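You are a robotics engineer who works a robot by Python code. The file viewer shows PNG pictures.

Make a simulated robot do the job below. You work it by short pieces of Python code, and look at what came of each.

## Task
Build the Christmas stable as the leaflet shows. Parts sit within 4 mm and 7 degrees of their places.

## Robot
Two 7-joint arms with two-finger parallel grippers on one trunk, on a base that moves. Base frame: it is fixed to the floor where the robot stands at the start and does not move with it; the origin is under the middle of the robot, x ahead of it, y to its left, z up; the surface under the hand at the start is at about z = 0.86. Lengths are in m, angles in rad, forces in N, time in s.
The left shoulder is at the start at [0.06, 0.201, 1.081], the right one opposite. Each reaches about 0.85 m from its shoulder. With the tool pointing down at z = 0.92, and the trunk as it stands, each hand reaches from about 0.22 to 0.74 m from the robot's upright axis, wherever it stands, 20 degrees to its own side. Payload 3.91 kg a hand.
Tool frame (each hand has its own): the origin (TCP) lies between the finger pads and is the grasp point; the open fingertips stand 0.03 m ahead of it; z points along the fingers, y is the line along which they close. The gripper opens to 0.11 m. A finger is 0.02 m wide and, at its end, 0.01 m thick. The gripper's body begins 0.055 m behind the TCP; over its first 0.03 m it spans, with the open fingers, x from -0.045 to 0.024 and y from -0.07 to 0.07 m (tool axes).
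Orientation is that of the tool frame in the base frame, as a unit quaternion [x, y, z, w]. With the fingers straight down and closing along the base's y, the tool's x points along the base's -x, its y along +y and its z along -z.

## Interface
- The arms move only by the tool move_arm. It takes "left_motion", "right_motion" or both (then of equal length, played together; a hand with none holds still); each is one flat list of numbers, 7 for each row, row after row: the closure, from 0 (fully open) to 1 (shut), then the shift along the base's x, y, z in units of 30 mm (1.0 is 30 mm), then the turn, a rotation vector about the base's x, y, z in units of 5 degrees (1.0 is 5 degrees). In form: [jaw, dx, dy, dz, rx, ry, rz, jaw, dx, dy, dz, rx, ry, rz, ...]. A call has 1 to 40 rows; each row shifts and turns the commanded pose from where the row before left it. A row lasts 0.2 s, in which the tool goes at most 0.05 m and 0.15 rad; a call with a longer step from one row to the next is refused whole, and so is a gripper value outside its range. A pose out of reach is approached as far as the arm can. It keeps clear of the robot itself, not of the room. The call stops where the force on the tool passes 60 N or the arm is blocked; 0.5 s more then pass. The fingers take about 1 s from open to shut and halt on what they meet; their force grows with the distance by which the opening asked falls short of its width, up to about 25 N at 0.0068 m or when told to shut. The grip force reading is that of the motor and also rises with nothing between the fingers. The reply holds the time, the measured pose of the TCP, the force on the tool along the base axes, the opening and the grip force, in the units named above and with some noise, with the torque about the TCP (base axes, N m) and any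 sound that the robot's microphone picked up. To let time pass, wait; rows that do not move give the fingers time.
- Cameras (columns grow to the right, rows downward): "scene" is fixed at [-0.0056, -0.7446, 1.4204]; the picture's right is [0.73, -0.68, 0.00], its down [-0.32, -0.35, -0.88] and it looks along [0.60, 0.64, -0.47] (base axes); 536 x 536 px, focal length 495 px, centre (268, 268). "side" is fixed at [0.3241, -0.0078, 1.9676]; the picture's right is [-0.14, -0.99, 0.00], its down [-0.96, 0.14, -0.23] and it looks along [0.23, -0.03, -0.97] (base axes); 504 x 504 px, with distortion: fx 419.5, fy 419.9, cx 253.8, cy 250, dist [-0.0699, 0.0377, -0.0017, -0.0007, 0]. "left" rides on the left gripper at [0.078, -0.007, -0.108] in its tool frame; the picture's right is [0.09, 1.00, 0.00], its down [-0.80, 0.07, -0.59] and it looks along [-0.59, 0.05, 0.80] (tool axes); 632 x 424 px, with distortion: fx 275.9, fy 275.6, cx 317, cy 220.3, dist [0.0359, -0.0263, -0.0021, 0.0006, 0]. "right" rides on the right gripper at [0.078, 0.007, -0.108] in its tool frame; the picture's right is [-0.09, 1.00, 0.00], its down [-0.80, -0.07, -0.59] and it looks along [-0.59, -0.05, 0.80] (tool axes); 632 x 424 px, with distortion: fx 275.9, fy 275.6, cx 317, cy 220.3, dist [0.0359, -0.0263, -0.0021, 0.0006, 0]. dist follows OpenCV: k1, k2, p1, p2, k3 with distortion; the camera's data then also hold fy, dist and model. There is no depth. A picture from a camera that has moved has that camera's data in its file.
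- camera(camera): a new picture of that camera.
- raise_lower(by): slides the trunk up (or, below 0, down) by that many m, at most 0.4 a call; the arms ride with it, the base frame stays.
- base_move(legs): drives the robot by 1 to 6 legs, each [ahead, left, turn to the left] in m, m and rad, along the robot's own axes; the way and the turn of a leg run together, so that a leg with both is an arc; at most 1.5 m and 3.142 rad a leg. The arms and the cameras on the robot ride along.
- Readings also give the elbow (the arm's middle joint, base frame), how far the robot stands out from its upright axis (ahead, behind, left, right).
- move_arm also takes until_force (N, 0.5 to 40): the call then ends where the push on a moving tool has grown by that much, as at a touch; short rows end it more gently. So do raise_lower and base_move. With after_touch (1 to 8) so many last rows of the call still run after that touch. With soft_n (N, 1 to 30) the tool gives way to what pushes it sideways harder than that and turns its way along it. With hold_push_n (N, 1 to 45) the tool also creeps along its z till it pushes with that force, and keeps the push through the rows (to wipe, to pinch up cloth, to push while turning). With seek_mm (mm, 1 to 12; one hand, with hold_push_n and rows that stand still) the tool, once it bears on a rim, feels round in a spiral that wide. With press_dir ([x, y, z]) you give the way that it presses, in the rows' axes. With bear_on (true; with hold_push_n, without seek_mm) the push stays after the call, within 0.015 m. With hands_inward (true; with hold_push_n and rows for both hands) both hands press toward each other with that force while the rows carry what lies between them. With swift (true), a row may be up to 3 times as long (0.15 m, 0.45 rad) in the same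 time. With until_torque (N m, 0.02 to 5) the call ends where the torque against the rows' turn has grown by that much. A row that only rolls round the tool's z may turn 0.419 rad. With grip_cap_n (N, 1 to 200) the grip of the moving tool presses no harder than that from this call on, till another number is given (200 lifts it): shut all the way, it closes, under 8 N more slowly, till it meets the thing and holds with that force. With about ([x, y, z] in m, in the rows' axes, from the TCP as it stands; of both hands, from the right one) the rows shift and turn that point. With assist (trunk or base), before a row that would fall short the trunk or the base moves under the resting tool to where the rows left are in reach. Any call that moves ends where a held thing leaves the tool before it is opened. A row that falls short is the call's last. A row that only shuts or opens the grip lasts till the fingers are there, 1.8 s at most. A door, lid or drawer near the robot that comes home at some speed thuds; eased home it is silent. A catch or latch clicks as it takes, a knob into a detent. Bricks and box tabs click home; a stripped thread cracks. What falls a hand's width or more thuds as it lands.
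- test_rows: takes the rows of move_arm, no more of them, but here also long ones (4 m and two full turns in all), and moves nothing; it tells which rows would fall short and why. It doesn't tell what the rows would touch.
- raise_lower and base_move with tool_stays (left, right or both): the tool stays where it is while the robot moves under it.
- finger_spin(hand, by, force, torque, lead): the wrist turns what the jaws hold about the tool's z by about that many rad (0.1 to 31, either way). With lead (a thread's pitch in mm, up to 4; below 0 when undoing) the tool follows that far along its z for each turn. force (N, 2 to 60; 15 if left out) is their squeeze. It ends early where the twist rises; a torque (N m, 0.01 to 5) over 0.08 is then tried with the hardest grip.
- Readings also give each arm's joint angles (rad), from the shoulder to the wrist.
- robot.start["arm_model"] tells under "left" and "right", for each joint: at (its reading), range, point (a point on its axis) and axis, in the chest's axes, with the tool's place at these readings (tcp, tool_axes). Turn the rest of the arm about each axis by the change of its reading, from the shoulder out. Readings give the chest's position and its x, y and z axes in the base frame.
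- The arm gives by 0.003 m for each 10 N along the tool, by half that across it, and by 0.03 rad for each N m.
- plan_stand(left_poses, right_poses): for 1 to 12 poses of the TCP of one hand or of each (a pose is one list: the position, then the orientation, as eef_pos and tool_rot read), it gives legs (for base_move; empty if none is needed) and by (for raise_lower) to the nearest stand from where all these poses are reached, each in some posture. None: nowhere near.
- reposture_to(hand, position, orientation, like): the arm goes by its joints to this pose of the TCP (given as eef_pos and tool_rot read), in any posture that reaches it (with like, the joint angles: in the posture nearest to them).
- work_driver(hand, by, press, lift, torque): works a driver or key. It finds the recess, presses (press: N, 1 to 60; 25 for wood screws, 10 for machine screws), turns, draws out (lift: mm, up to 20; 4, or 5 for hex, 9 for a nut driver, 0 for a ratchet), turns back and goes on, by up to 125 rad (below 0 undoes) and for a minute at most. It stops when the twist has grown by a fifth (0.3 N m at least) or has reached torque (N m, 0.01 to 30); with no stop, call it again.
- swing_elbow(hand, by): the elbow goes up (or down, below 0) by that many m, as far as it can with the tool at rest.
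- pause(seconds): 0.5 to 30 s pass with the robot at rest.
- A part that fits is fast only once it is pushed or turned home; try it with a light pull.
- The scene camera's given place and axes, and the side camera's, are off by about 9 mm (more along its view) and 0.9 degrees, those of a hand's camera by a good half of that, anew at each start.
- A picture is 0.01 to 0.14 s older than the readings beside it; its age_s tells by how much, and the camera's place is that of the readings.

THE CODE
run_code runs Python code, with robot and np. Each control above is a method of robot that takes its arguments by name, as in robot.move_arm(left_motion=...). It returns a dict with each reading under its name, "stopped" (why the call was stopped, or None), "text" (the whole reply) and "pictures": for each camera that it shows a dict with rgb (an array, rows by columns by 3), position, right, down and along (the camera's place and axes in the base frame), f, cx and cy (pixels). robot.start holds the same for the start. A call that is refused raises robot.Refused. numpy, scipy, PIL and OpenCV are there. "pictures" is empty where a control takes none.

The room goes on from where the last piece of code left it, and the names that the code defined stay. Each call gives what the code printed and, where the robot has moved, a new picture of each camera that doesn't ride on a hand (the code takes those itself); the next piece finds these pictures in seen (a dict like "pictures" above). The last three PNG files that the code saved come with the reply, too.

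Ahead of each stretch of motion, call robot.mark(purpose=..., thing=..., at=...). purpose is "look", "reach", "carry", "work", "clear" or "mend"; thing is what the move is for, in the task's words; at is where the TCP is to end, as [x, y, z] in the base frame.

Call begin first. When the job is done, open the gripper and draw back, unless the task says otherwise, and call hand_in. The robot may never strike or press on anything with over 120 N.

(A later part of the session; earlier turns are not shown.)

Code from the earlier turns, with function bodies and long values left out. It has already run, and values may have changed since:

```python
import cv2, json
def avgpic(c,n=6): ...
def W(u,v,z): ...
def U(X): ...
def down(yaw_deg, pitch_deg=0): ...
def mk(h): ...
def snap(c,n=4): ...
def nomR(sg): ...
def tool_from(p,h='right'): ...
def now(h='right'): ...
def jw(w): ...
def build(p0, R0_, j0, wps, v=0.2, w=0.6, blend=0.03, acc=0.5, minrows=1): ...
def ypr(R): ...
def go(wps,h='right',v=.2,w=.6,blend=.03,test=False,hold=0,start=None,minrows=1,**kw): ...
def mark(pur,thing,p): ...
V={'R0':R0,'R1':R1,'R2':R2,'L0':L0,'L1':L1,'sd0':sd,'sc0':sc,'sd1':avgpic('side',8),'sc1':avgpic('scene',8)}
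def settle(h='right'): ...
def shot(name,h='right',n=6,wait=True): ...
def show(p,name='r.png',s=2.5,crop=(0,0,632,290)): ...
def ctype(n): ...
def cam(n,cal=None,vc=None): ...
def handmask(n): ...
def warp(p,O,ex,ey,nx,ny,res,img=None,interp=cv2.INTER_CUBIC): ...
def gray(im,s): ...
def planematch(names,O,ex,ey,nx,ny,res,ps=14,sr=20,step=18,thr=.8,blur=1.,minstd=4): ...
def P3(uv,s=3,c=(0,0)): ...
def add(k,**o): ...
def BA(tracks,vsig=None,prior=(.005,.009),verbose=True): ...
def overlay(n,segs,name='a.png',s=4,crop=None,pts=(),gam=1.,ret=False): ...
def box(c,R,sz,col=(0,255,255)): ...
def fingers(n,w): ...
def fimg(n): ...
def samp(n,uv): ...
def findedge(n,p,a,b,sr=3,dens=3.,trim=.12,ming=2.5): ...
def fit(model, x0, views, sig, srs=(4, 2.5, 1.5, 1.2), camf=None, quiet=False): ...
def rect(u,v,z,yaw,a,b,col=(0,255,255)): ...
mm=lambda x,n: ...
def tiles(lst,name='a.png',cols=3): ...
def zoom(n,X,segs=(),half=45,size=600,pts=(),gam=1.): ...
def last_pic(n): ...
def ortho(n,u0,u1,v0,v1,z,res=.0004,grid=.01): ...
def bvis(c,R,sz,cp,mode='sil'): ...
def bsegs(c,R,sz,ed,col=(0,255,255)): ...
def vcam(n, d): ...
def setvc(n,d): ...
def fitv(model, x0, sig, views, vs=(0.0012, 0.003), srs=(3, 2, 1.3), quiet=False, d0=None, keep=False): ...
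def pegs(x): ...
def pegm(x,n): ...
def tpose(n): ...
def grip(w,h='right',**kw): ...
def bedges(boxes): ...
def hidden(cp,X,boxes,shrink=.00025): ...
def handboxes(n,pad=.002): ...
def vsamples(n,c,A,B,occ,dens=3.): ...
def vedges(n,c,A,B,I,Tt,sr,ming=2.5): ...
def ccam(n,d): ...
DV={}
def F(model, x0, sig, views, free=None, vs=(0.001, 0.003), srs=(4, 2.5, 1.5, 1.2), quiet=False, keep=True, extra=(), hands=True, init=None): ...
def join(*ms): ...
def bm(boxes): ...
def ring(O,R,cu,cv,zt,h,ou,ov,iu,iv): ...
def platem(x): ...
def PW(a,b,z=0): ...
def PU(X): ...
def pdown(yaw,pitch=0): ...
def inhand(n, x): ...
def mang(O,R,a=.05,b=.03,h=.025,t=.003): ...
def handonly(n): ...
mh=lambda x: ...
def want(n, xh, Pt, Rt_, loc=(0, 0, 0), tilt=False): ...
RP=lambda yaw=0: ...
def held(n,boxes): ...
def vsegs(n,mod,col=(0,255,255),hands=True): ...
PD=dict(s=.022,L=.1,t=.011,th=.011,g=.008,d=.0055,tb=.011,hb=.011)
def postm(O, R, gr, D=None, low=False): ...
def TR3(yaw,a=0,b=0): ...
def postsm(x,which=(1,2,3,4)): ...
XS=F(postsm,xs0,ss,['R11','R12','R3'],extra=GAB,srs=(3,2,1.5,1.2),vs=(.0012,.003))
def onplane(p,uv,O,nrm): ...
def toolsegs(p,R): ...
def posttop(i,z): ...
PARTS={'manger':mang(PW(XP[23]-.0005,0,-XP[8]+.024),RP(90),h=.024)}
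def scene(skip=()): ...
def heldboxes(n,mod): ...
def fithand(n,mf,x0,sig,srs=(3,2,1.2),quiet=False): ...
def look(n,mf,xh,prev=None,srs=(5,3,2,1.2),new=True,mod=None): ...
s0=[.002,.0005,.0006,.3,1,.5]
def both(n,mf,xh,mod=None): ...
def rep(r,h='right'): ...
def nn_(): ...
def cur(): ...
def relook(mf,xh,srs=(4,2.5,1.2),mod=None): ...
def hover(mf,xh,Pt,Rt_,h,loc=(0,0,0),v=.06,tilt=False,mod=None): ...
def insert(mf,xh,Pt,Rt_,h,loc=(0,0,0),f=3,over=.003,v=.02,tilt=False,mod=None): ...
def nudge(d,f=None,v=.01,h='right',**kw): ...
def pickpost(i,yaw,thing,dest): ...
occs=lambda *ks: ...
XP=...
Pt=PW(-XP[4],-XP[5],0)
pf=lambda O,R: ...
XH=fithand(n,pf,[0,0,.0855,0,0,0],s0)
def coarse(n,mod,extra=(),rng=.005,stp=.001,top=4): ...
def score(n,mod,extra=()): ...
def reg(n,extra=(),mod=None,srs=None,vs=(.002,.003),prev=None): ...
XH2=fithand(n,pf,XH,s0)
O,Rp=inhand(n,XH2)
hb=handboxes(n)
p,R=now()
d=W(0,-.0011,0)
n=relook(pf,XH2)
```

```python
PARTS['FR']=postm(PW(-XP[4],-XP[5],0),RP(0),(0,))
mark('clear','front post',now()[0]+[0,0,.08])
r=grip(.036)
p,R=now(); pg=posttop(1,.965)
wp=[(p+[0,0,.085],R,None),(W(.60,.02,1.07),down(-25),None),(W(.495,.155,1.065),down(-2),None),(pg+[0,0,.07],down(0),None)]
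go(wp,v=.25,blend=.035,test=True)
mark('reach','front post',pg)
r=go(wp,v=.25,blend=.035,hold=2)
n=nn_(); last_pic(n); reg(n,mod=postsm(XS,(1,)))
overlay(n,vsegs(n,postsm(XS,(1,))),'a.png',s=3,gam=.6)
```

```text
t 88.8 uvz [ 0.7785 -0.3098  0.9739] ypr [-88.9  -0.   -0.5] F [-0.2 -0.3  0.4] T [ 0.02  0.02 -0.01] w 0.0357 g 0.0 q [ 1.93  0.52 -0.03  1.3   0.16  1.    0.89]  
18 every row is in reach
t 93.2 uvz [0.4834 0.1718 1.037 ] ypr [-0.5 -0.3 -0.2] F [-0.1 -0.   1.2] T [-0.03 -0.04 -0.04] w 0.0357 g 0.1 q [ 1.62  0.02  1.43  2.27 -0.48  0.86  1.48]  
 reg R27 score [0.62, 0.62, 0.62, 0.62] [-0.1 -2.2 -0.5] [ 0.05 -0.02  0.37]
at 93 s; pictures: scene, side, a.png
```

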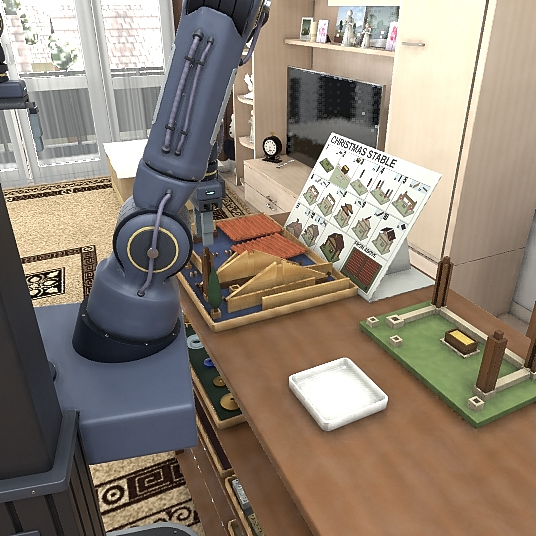

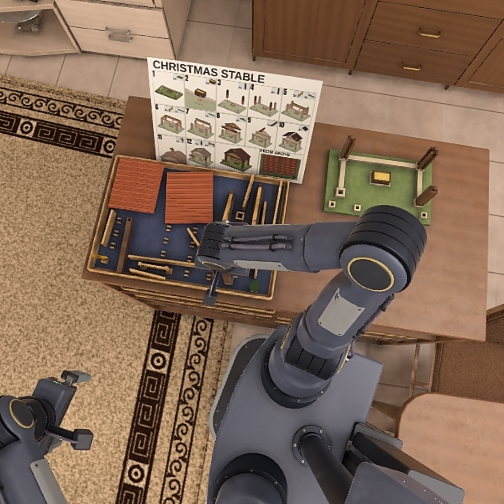

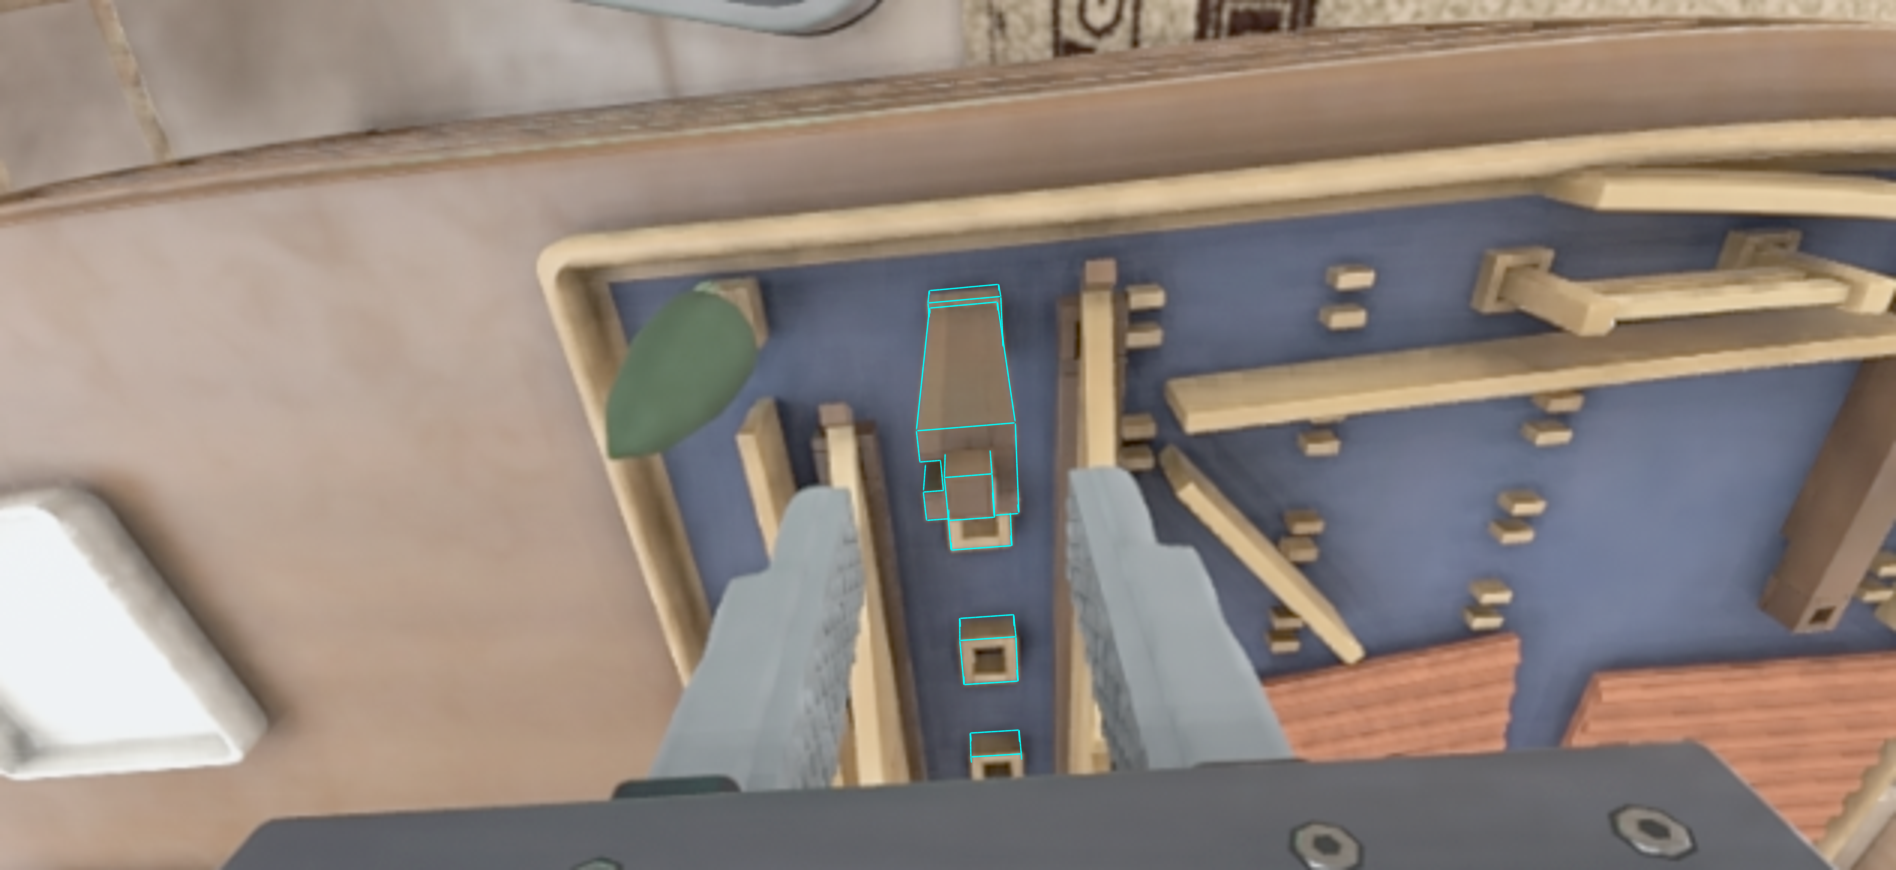

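```python
Pt=PW(-XP[4],XP[5],0)
p=pickpost(1,0,'front post',Pt)
r=go([(p+[0,0,.045],None,None),(p+W(.025,0,.105),down(10),None),(W(.67,.02,1.07),down(65),None),(Pt+[0,0,.122],pdown(90),None)],v=.2,w=.7,blend=.025,hold=2)
n=nn_(); last_pic(n); pf=lambda O,R:postm(O,R,(3,))
XH=fithand(n,pf,[0,0,.085,0,0,0],s0)
look(n,pf,XH,new=False); _=want(n,XH,Pt,RP(90))
overlay(n,both(n,pf,XH),'a.png',s=3,gam=.7)
```

```text
t 94.9 uvz [0.4847 0.1731 0.9644] ypr [-0.4 -0.2  0.2] F [ 0.4  0.1 -0.4] T [-0.01  0.01 -0.02] w 0.0357 g 0.0 q [ 1.23  0.4   1.06  2.34 -1.04  0.82  1.96]  
t 95.9 uvz [0.4859 0.1725 0.964 ] ypr [-0.5 -0.2  0.2] F [ 0.3 -0.4 -0.5] T [-0.02  0.03  0.03] w 0.0197 g 25.0 q [ 1.24  0.4   1.06  2.34 -1.04  0.82  1.96]  
t 99.9 uvz [ 0.7685 -0.0923  1.0121] ypr [91.2 -0.1 -0.1] F [-0.7 -0.1  0.2] T [-0.    0.01  0.01] w 0.0197 g 25.4 q [ 1.68  0.24  0.25  1.67 -0.13  0.89 -1.63]  
fit [ 0.0004  0.0003  0.0848 -0.2135  0.5525  0.1331] 
 +- [0.0001 0.0001 0.0003 0.0612 0.0994 0.3215]
 n 98 med 0.23 inl 0.83
 reg R28 score [0.67, 0.67, 0.67, 0.67] [-1.4  0.9  0.8] [ 0.11 -0.08 -0.05]
part off by [-3.6  1.1 37.5] rot [-0.54  0.02  0.08]
at 100 s; pictures: scene, side, a.png
```

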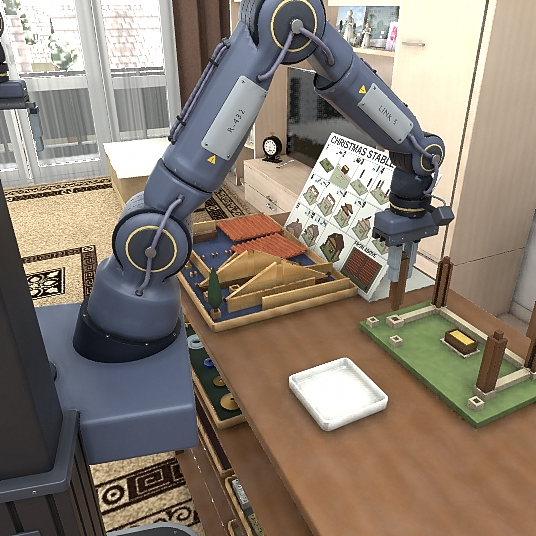

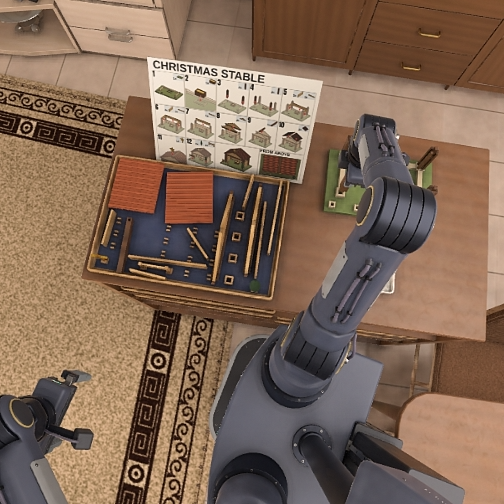

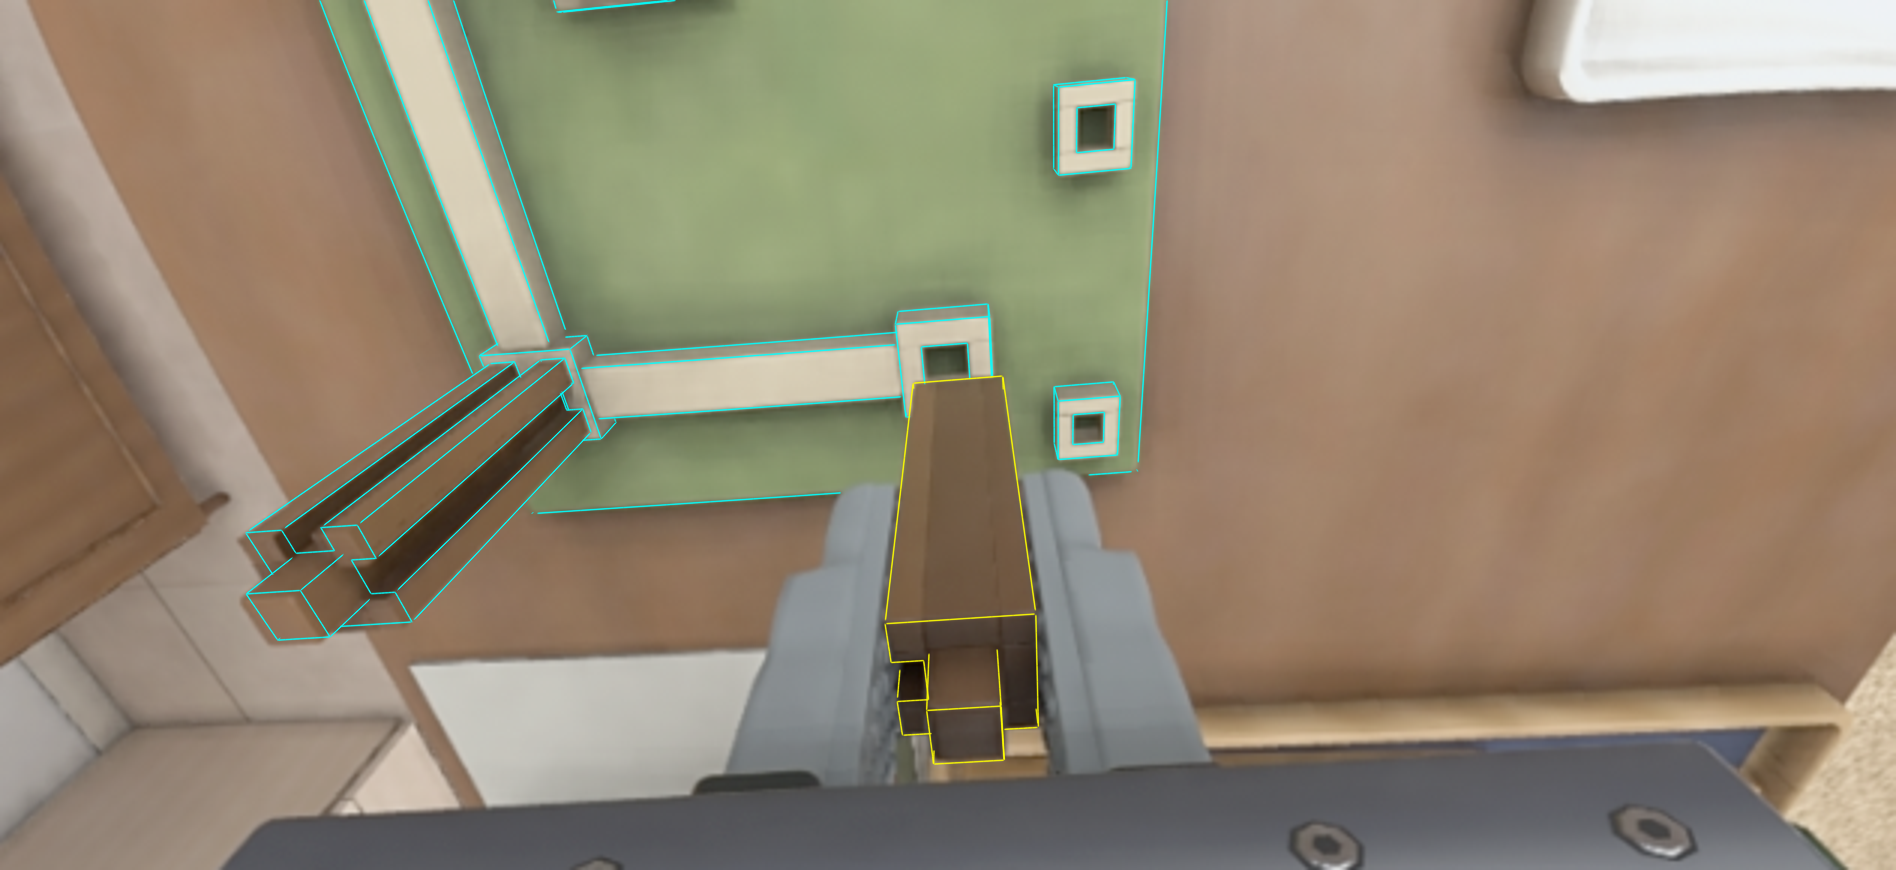

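```python
PD.update(L=.096)
for k,(a,b,g) in {'BL':(1,1,(2,3)),'BR':(1,-1,(1,2)),'FR':(-1,-1,(0,))}.items(): PARTS[k]=postm(PW(a*XP[4],b*XP[5],0),RP(0),g)
Pb=Pt+W(0,.0006,0)
n=hover(pf,XH,Pb,RP(90),.017,tilt=True)
r=insert(pf,XH,Pb,RP(90),.014,over=.005,f=3.5)
```

```text
part off by [-3.7  0.5 37.5] rot [-0.54  0.02  0.08]
t 101.4 uvz [ 0.7736 -0.0933  0.9919] ypr [91.1  0.6  0.2] F [-0.4 -0.2  0.1] T [ 0.02  0.02 -0.03] w 0.0197 g 24.9 q [ 1.68  0.29  0.24  1.66 -0.13  0.86 -1.63]  
 reg R29 score [0.67, 0.67, 0.67, 0.67] [-3.   0.5  1. ] [ 0.29 -0.45 -0.1 ]
part off by [-0.2  0.3 17.4] rot [ 0.33 -0.03 -0.03]
part off by [-0.2  0.3 17.4] rot [ 0.33 -0.03 -0.03]
t 102.8 uvz [ 0.7728 -0.0928  0.9879] ypr [91.1  0.6  0.1] F [-0.5 -1.1 -0.3] T [-0.05 -0.06  0.  ] w 0.0197 g 24.4 q [ 1.67  0.3   0.24  1.66 -0.13  0.85 -1.63] STOP stopped in row 4 (right hand): the force on the tool changed by as much as  
 reg R30 score [0.65, 0.65, 0.65, 0.65] [-2.3 -0.4  0.5] [ 0.2  -0.53 -0.16]
part off by [ 0.1 -0.2 13. ] rot [ 0.27 -0.18 -0.06]
at 103 s; pictures: scene, side
```

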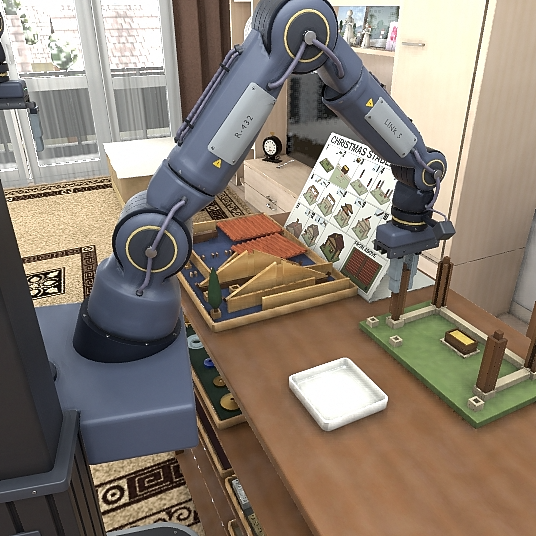

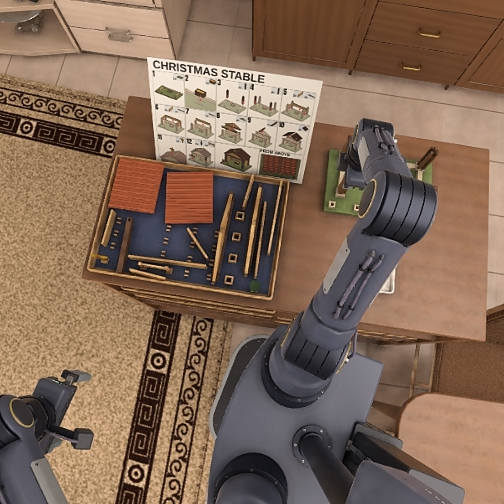

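```python
n=cur(); XH2=fithand(n,pf,XH,s0); _=want(n,XH2,Pt,RP(90))
V['sc4']=avgpic('scene'); DV['sc4']=DV['sc1'].copy(); O,Rp=inhand(n,XH2)
F(lambda x:scene(),[],[],['sc4'],srs=(1.5,1.2),extra=handboxes(n)+[(O+[0,0,.2],np.eye(3),(.16,.16,.14))])
tiles([overlay(n,both(n,pf,XH2),s=14,crop=(290,105,350,150),gam=.7,ret=True),zoom('sc4',O,vsegs('sc4',join(platem(XP),postm(O,Rp,(3,),low=True))),(20,15),840,gam=.7),overlay(n,[],s=14,crop=(290,105,350,150),gam=.7,ret=True),zoom('sc4',O,[],(20,15),840,gam=.7)],'a.png',2)
r=settle(); print(U(r['right_mean force']))
```

```text
fit [ 0.0013  0.0001  0.0854 -0.1684  0.8247  0.2141] 
 +- [0.0001 0.0001 0.0003 0.0602 0.0986 0.3078]
 n 101 med 0.24 inl 0.81
part off by [ 0.2 -0.5 12.4] rot [-0.   -0.23 -0.14]
 n 685 med 0.27 inl 0.77
  sc4 685 [0.5 0.3 1.2] [-0.06 -0.01 -0.05] +- [0.4 0.3 0.3]
[-0.6909 -0.0685  0.29  ]
at 103 s; pictures: scene, side, a.png
```

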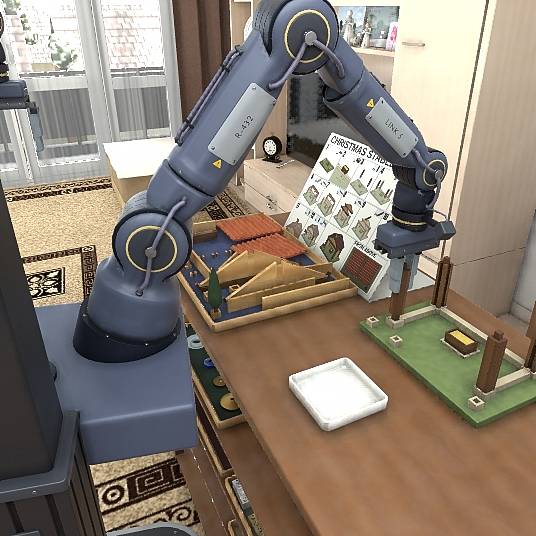

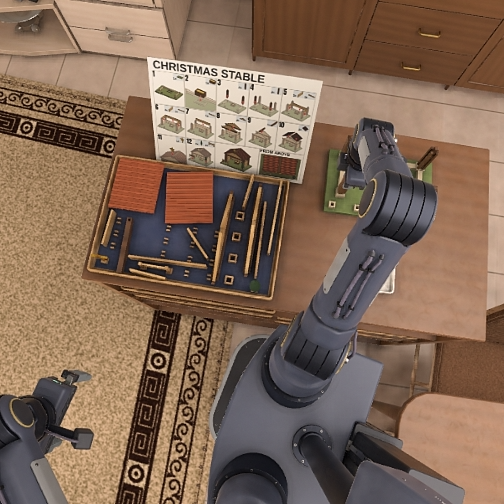

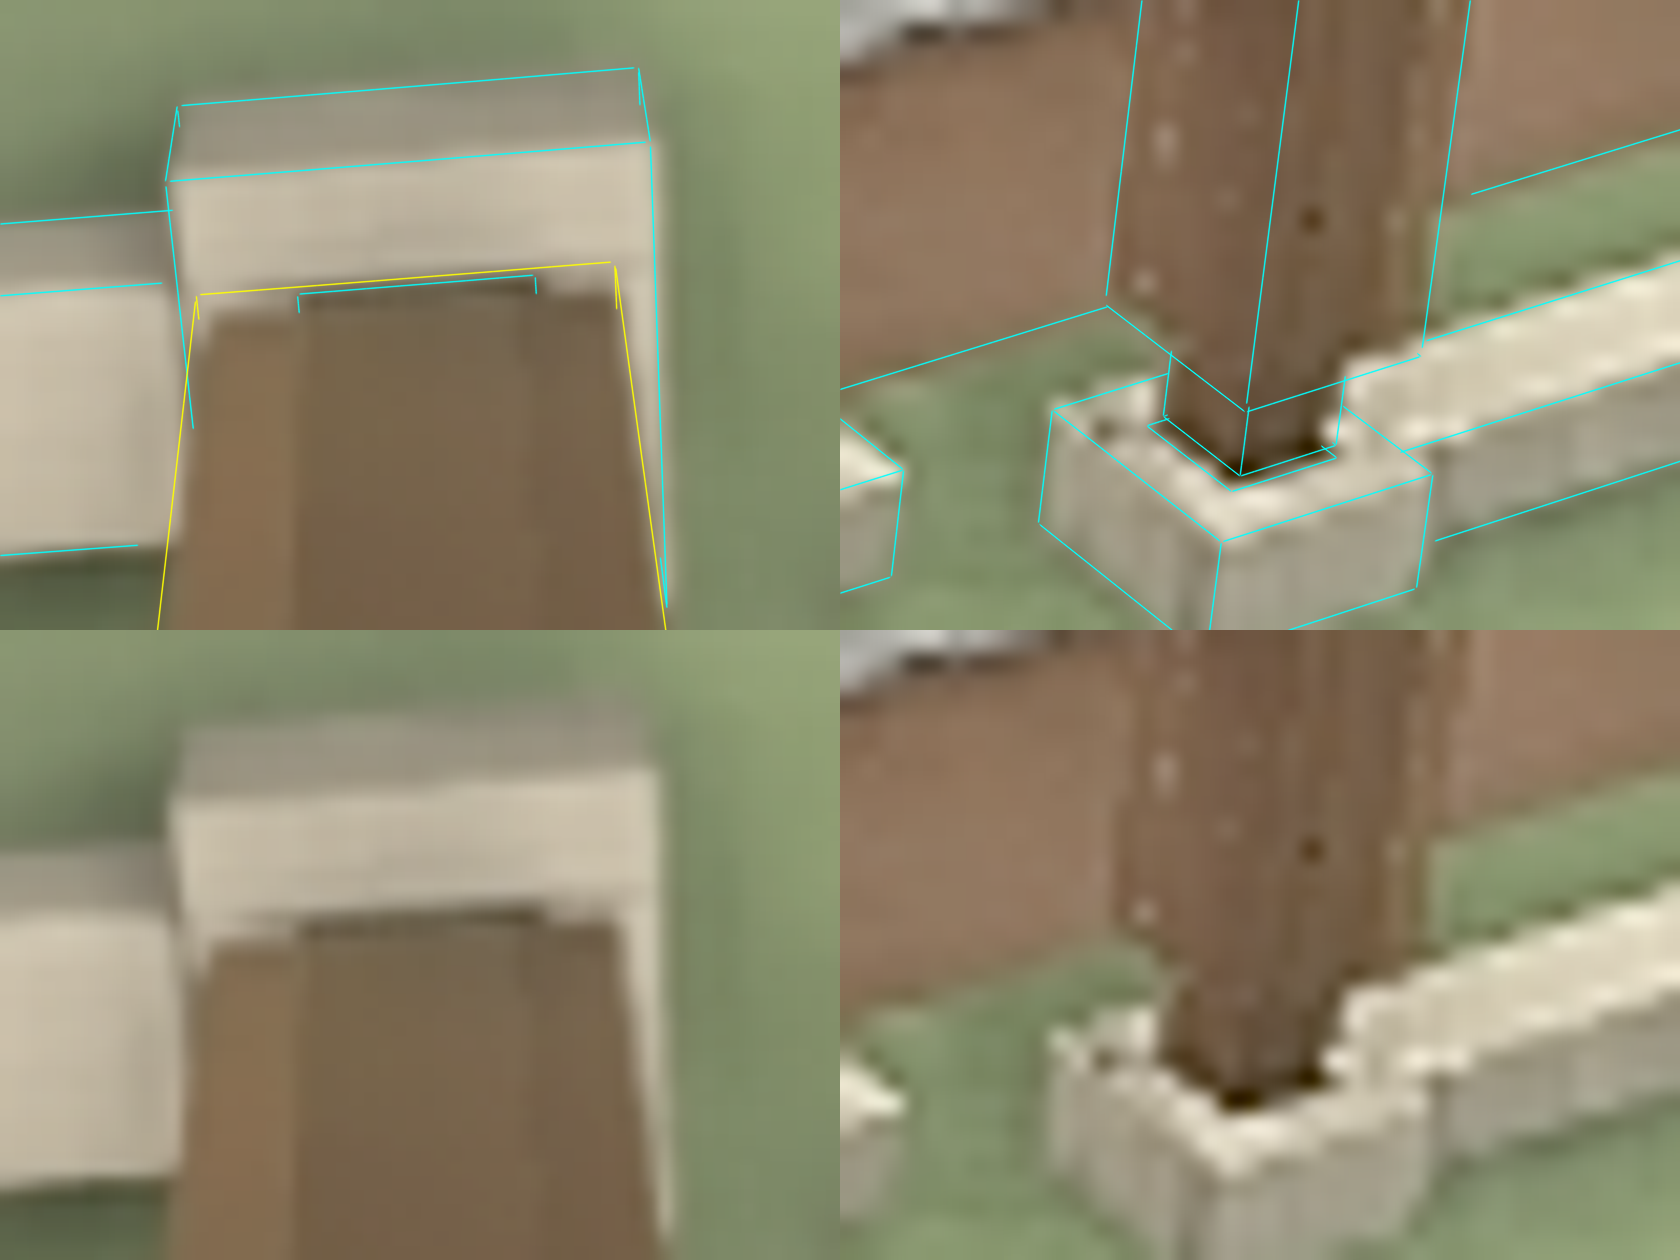

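```python
p,R=now(); d=W(0,-.0006,0)
r=go([(p+d+[0,0,.0005],R,None),(p+d+[0,0,-.018],R,None)],v=.012,blend=.0003,start=(p,R),until_force=3.5)
n=relook(pf,XH); _=want(n,XH,Pt,RP(90))
```

```text
t 105.7 uvz [ 0.7736 -0.0946  0.9754] ypr [91.1  0.6  0.2] F [-0.5 -0.3 -0.2] T [0.   0.   0.01] w 0.0197 g 25.6 q [ 1.67  0.33  0.23  1.66 -0.14  0.82 -1.62] STOP stopped in row 9 (right hand): the force on the tool changed by as much as  
 reg R31 score [0.63, 0.63, 0.63, 0.55] [-2.5  1.2  1. ] [ 0.12 -0.26 -0.08]
part off by [0.1 0.  1. ] rot [ 0.16  0.19 -0.03]
at 106 s; pictures: scene, side
```

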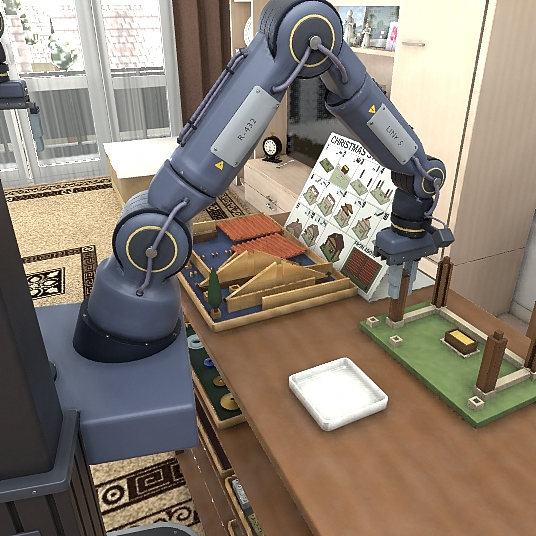

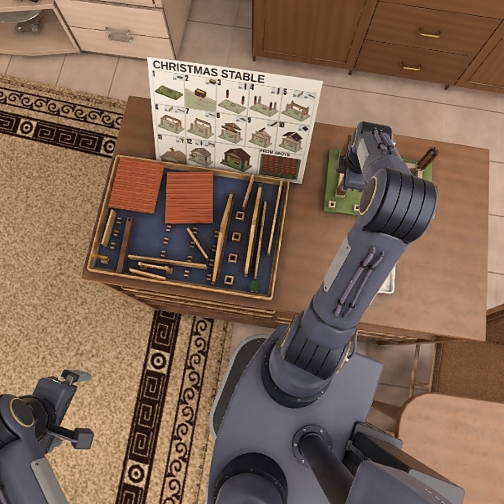

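```python
PARTS['FL']=postm(PW(-XP[4],XP[5],0),RP(0),(0,))
V['sd4']=avgpic('side')
tiles([ortho(n,.42,.82,.03,.58,.895,res=.0006) for n in ['R1','R27','R11','R22']],'a.png',2)
tiles([ortho(n,.42,.82,.03,.58,.895,res=.0006) for n in ['R4','R18','L1','R3']],'b.png',2)
```

```text
at 106 s; pictures: a.png, b.png
```

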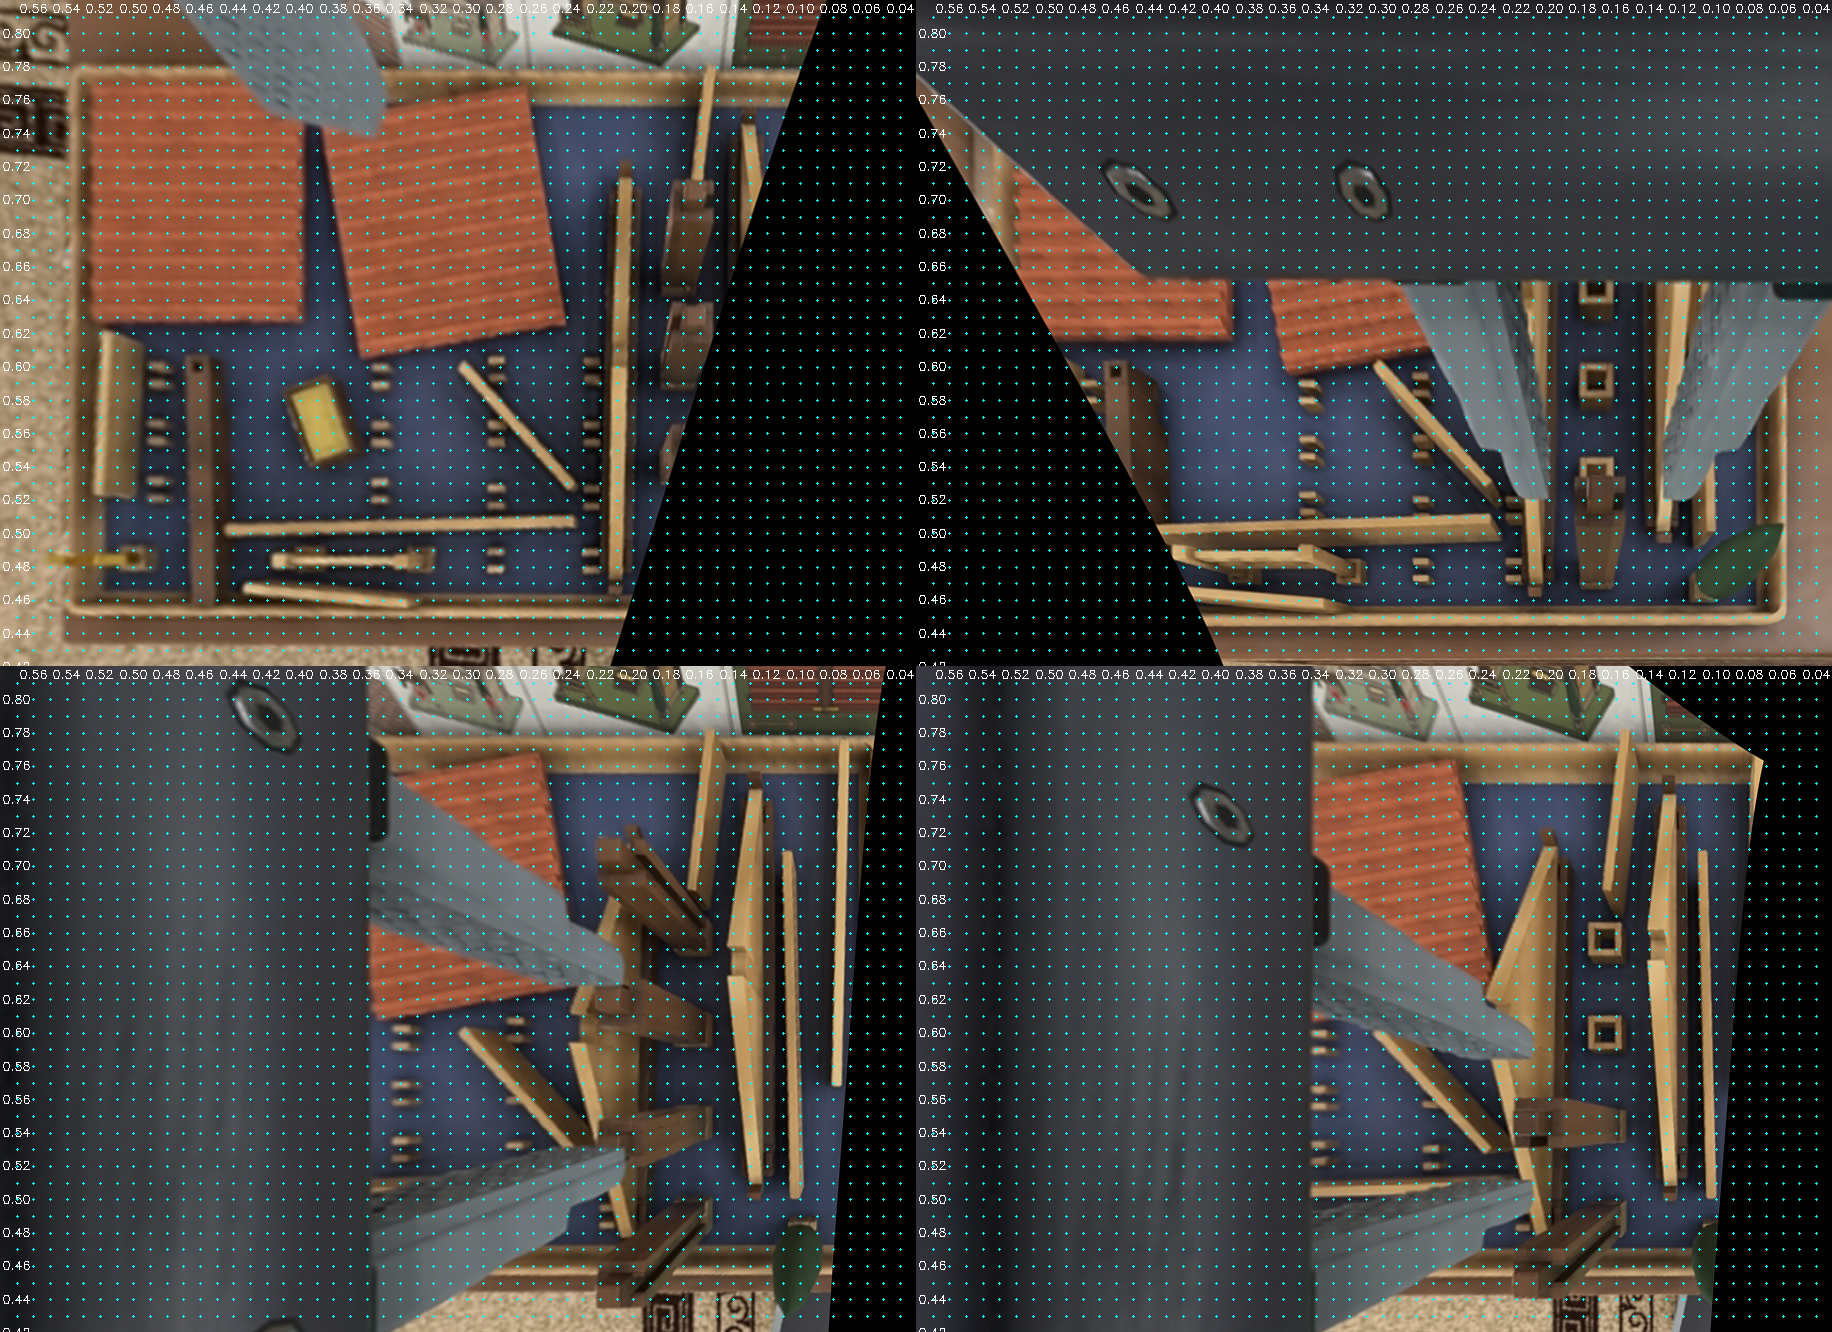

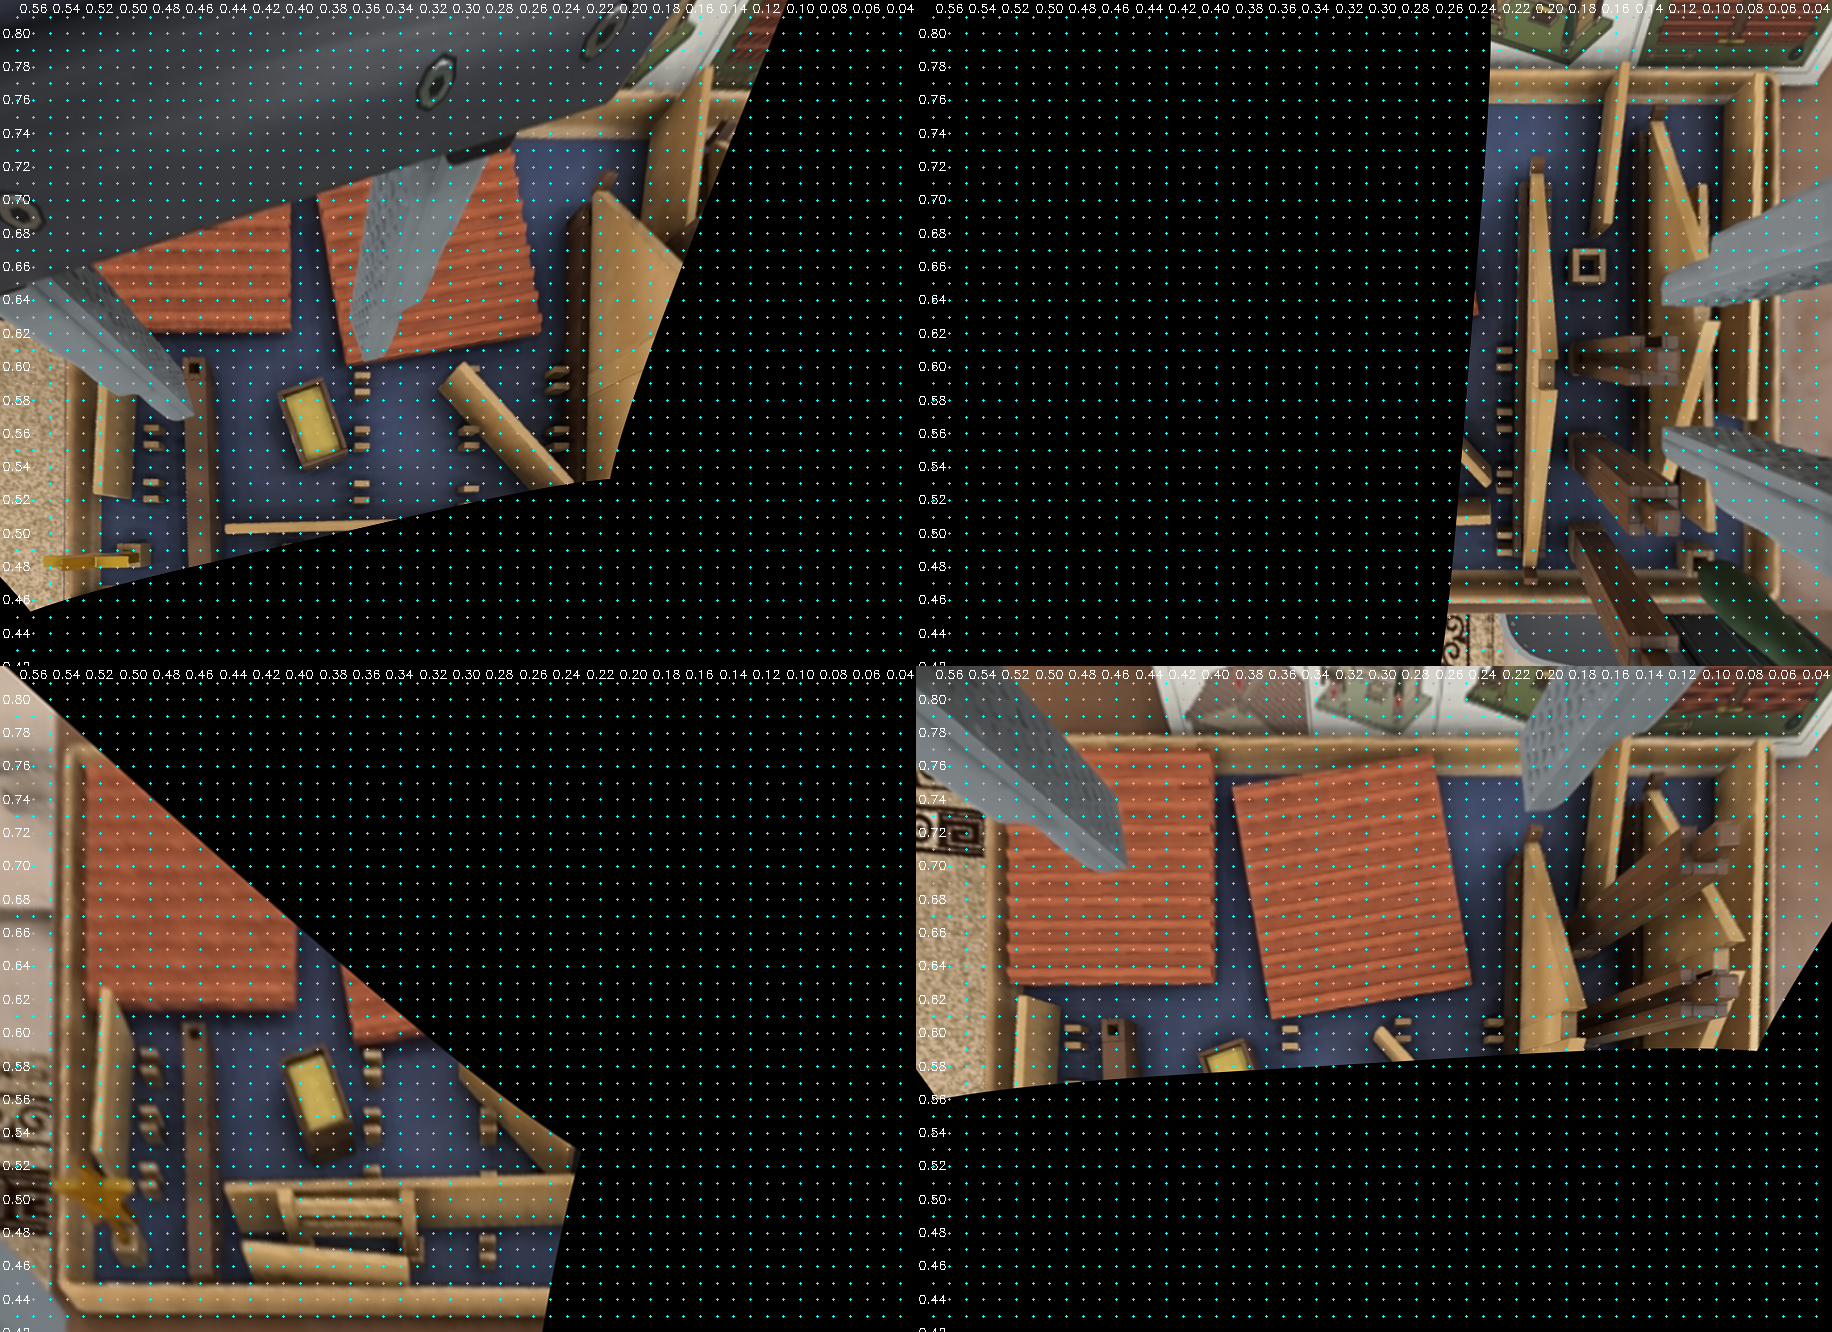

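```python
def vortho(n,O,ex_,a0,a1,z0,z1,res=.0003,grid=.01,gam=.7):
    O=np.array([O[0],O[1],0]); nx,ny=int((a1-a0)/res),int((z1-z0)/res); im=warp(cam(n),O+a0*ex_+[0,0,z1],ex_,np.array([0,0,-1.]),nx,ny,res); im=(255*(im/255.)**gam).astype(np.uint8)
    for a in np.arange(np.ceil(a0/grid),a1/grid)*grid:
        for z in np.arange(np.ceil(z0/grid),z1/grid)*grid: cv2.circle(im,(int(round((a-a0)/res)),int(round((z1-z)/res))),1,(0,255,255),-1)
    for z in np.arange(np.ceil(z0/grid),z1/grid)*grid: cv2.putText(im,'%.2f'%z,(2,int((z1-z)/res)+4),0,.4,(255,255,255),1)
    for a in np.arange(np.ceil(a0/grid/2),a1/grid/2)*grid*2: cv2.putText(im,'%.2f'%a,(int((a-a0)/res)-14,12),0,.4,(255,255,255),1)
    return im
eu,ev=W(1,0,0),W(0,1,0)
tiles([vortho('R22',W(.595,.204,0),TR3(-1.3)[:,0],-.145,.145,.855,.955),vortho('R4',W(.595,.212,0),TR3(-1.3)[:,0],-.145,.145,.855,.955),vortho('R18',W(.63,.133,0),TR3(-.3)[:,0],-.145,.145,.855,.955),vortho('sc4',W(.63,.125,0),TR3(-.3)[:,0],-.145,.145,.855,.955),vortho('R6',W(.595,.212,0),TR3(-1.3)[:,0],-.145,.145,.855,.955),vortho('sc4',W(.595,.204,0),TR3(-1.3)[:,0],-.145,.145,.855,.955),vortho('L1',W(.481,.43,0),-ev,-.145,.145,.855,.955),vortho('R4',W(.53,.452,0),eu,-.145,.145,.855,.955)],'a.png',2)
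tiles([ortho(n,.45,.78,.10,.24,.877,res=.0003) for n in ['R22','R18','R13','R1']],'b.png',4)
```

```text
at 106 s; pictures: a.png, b.png
```

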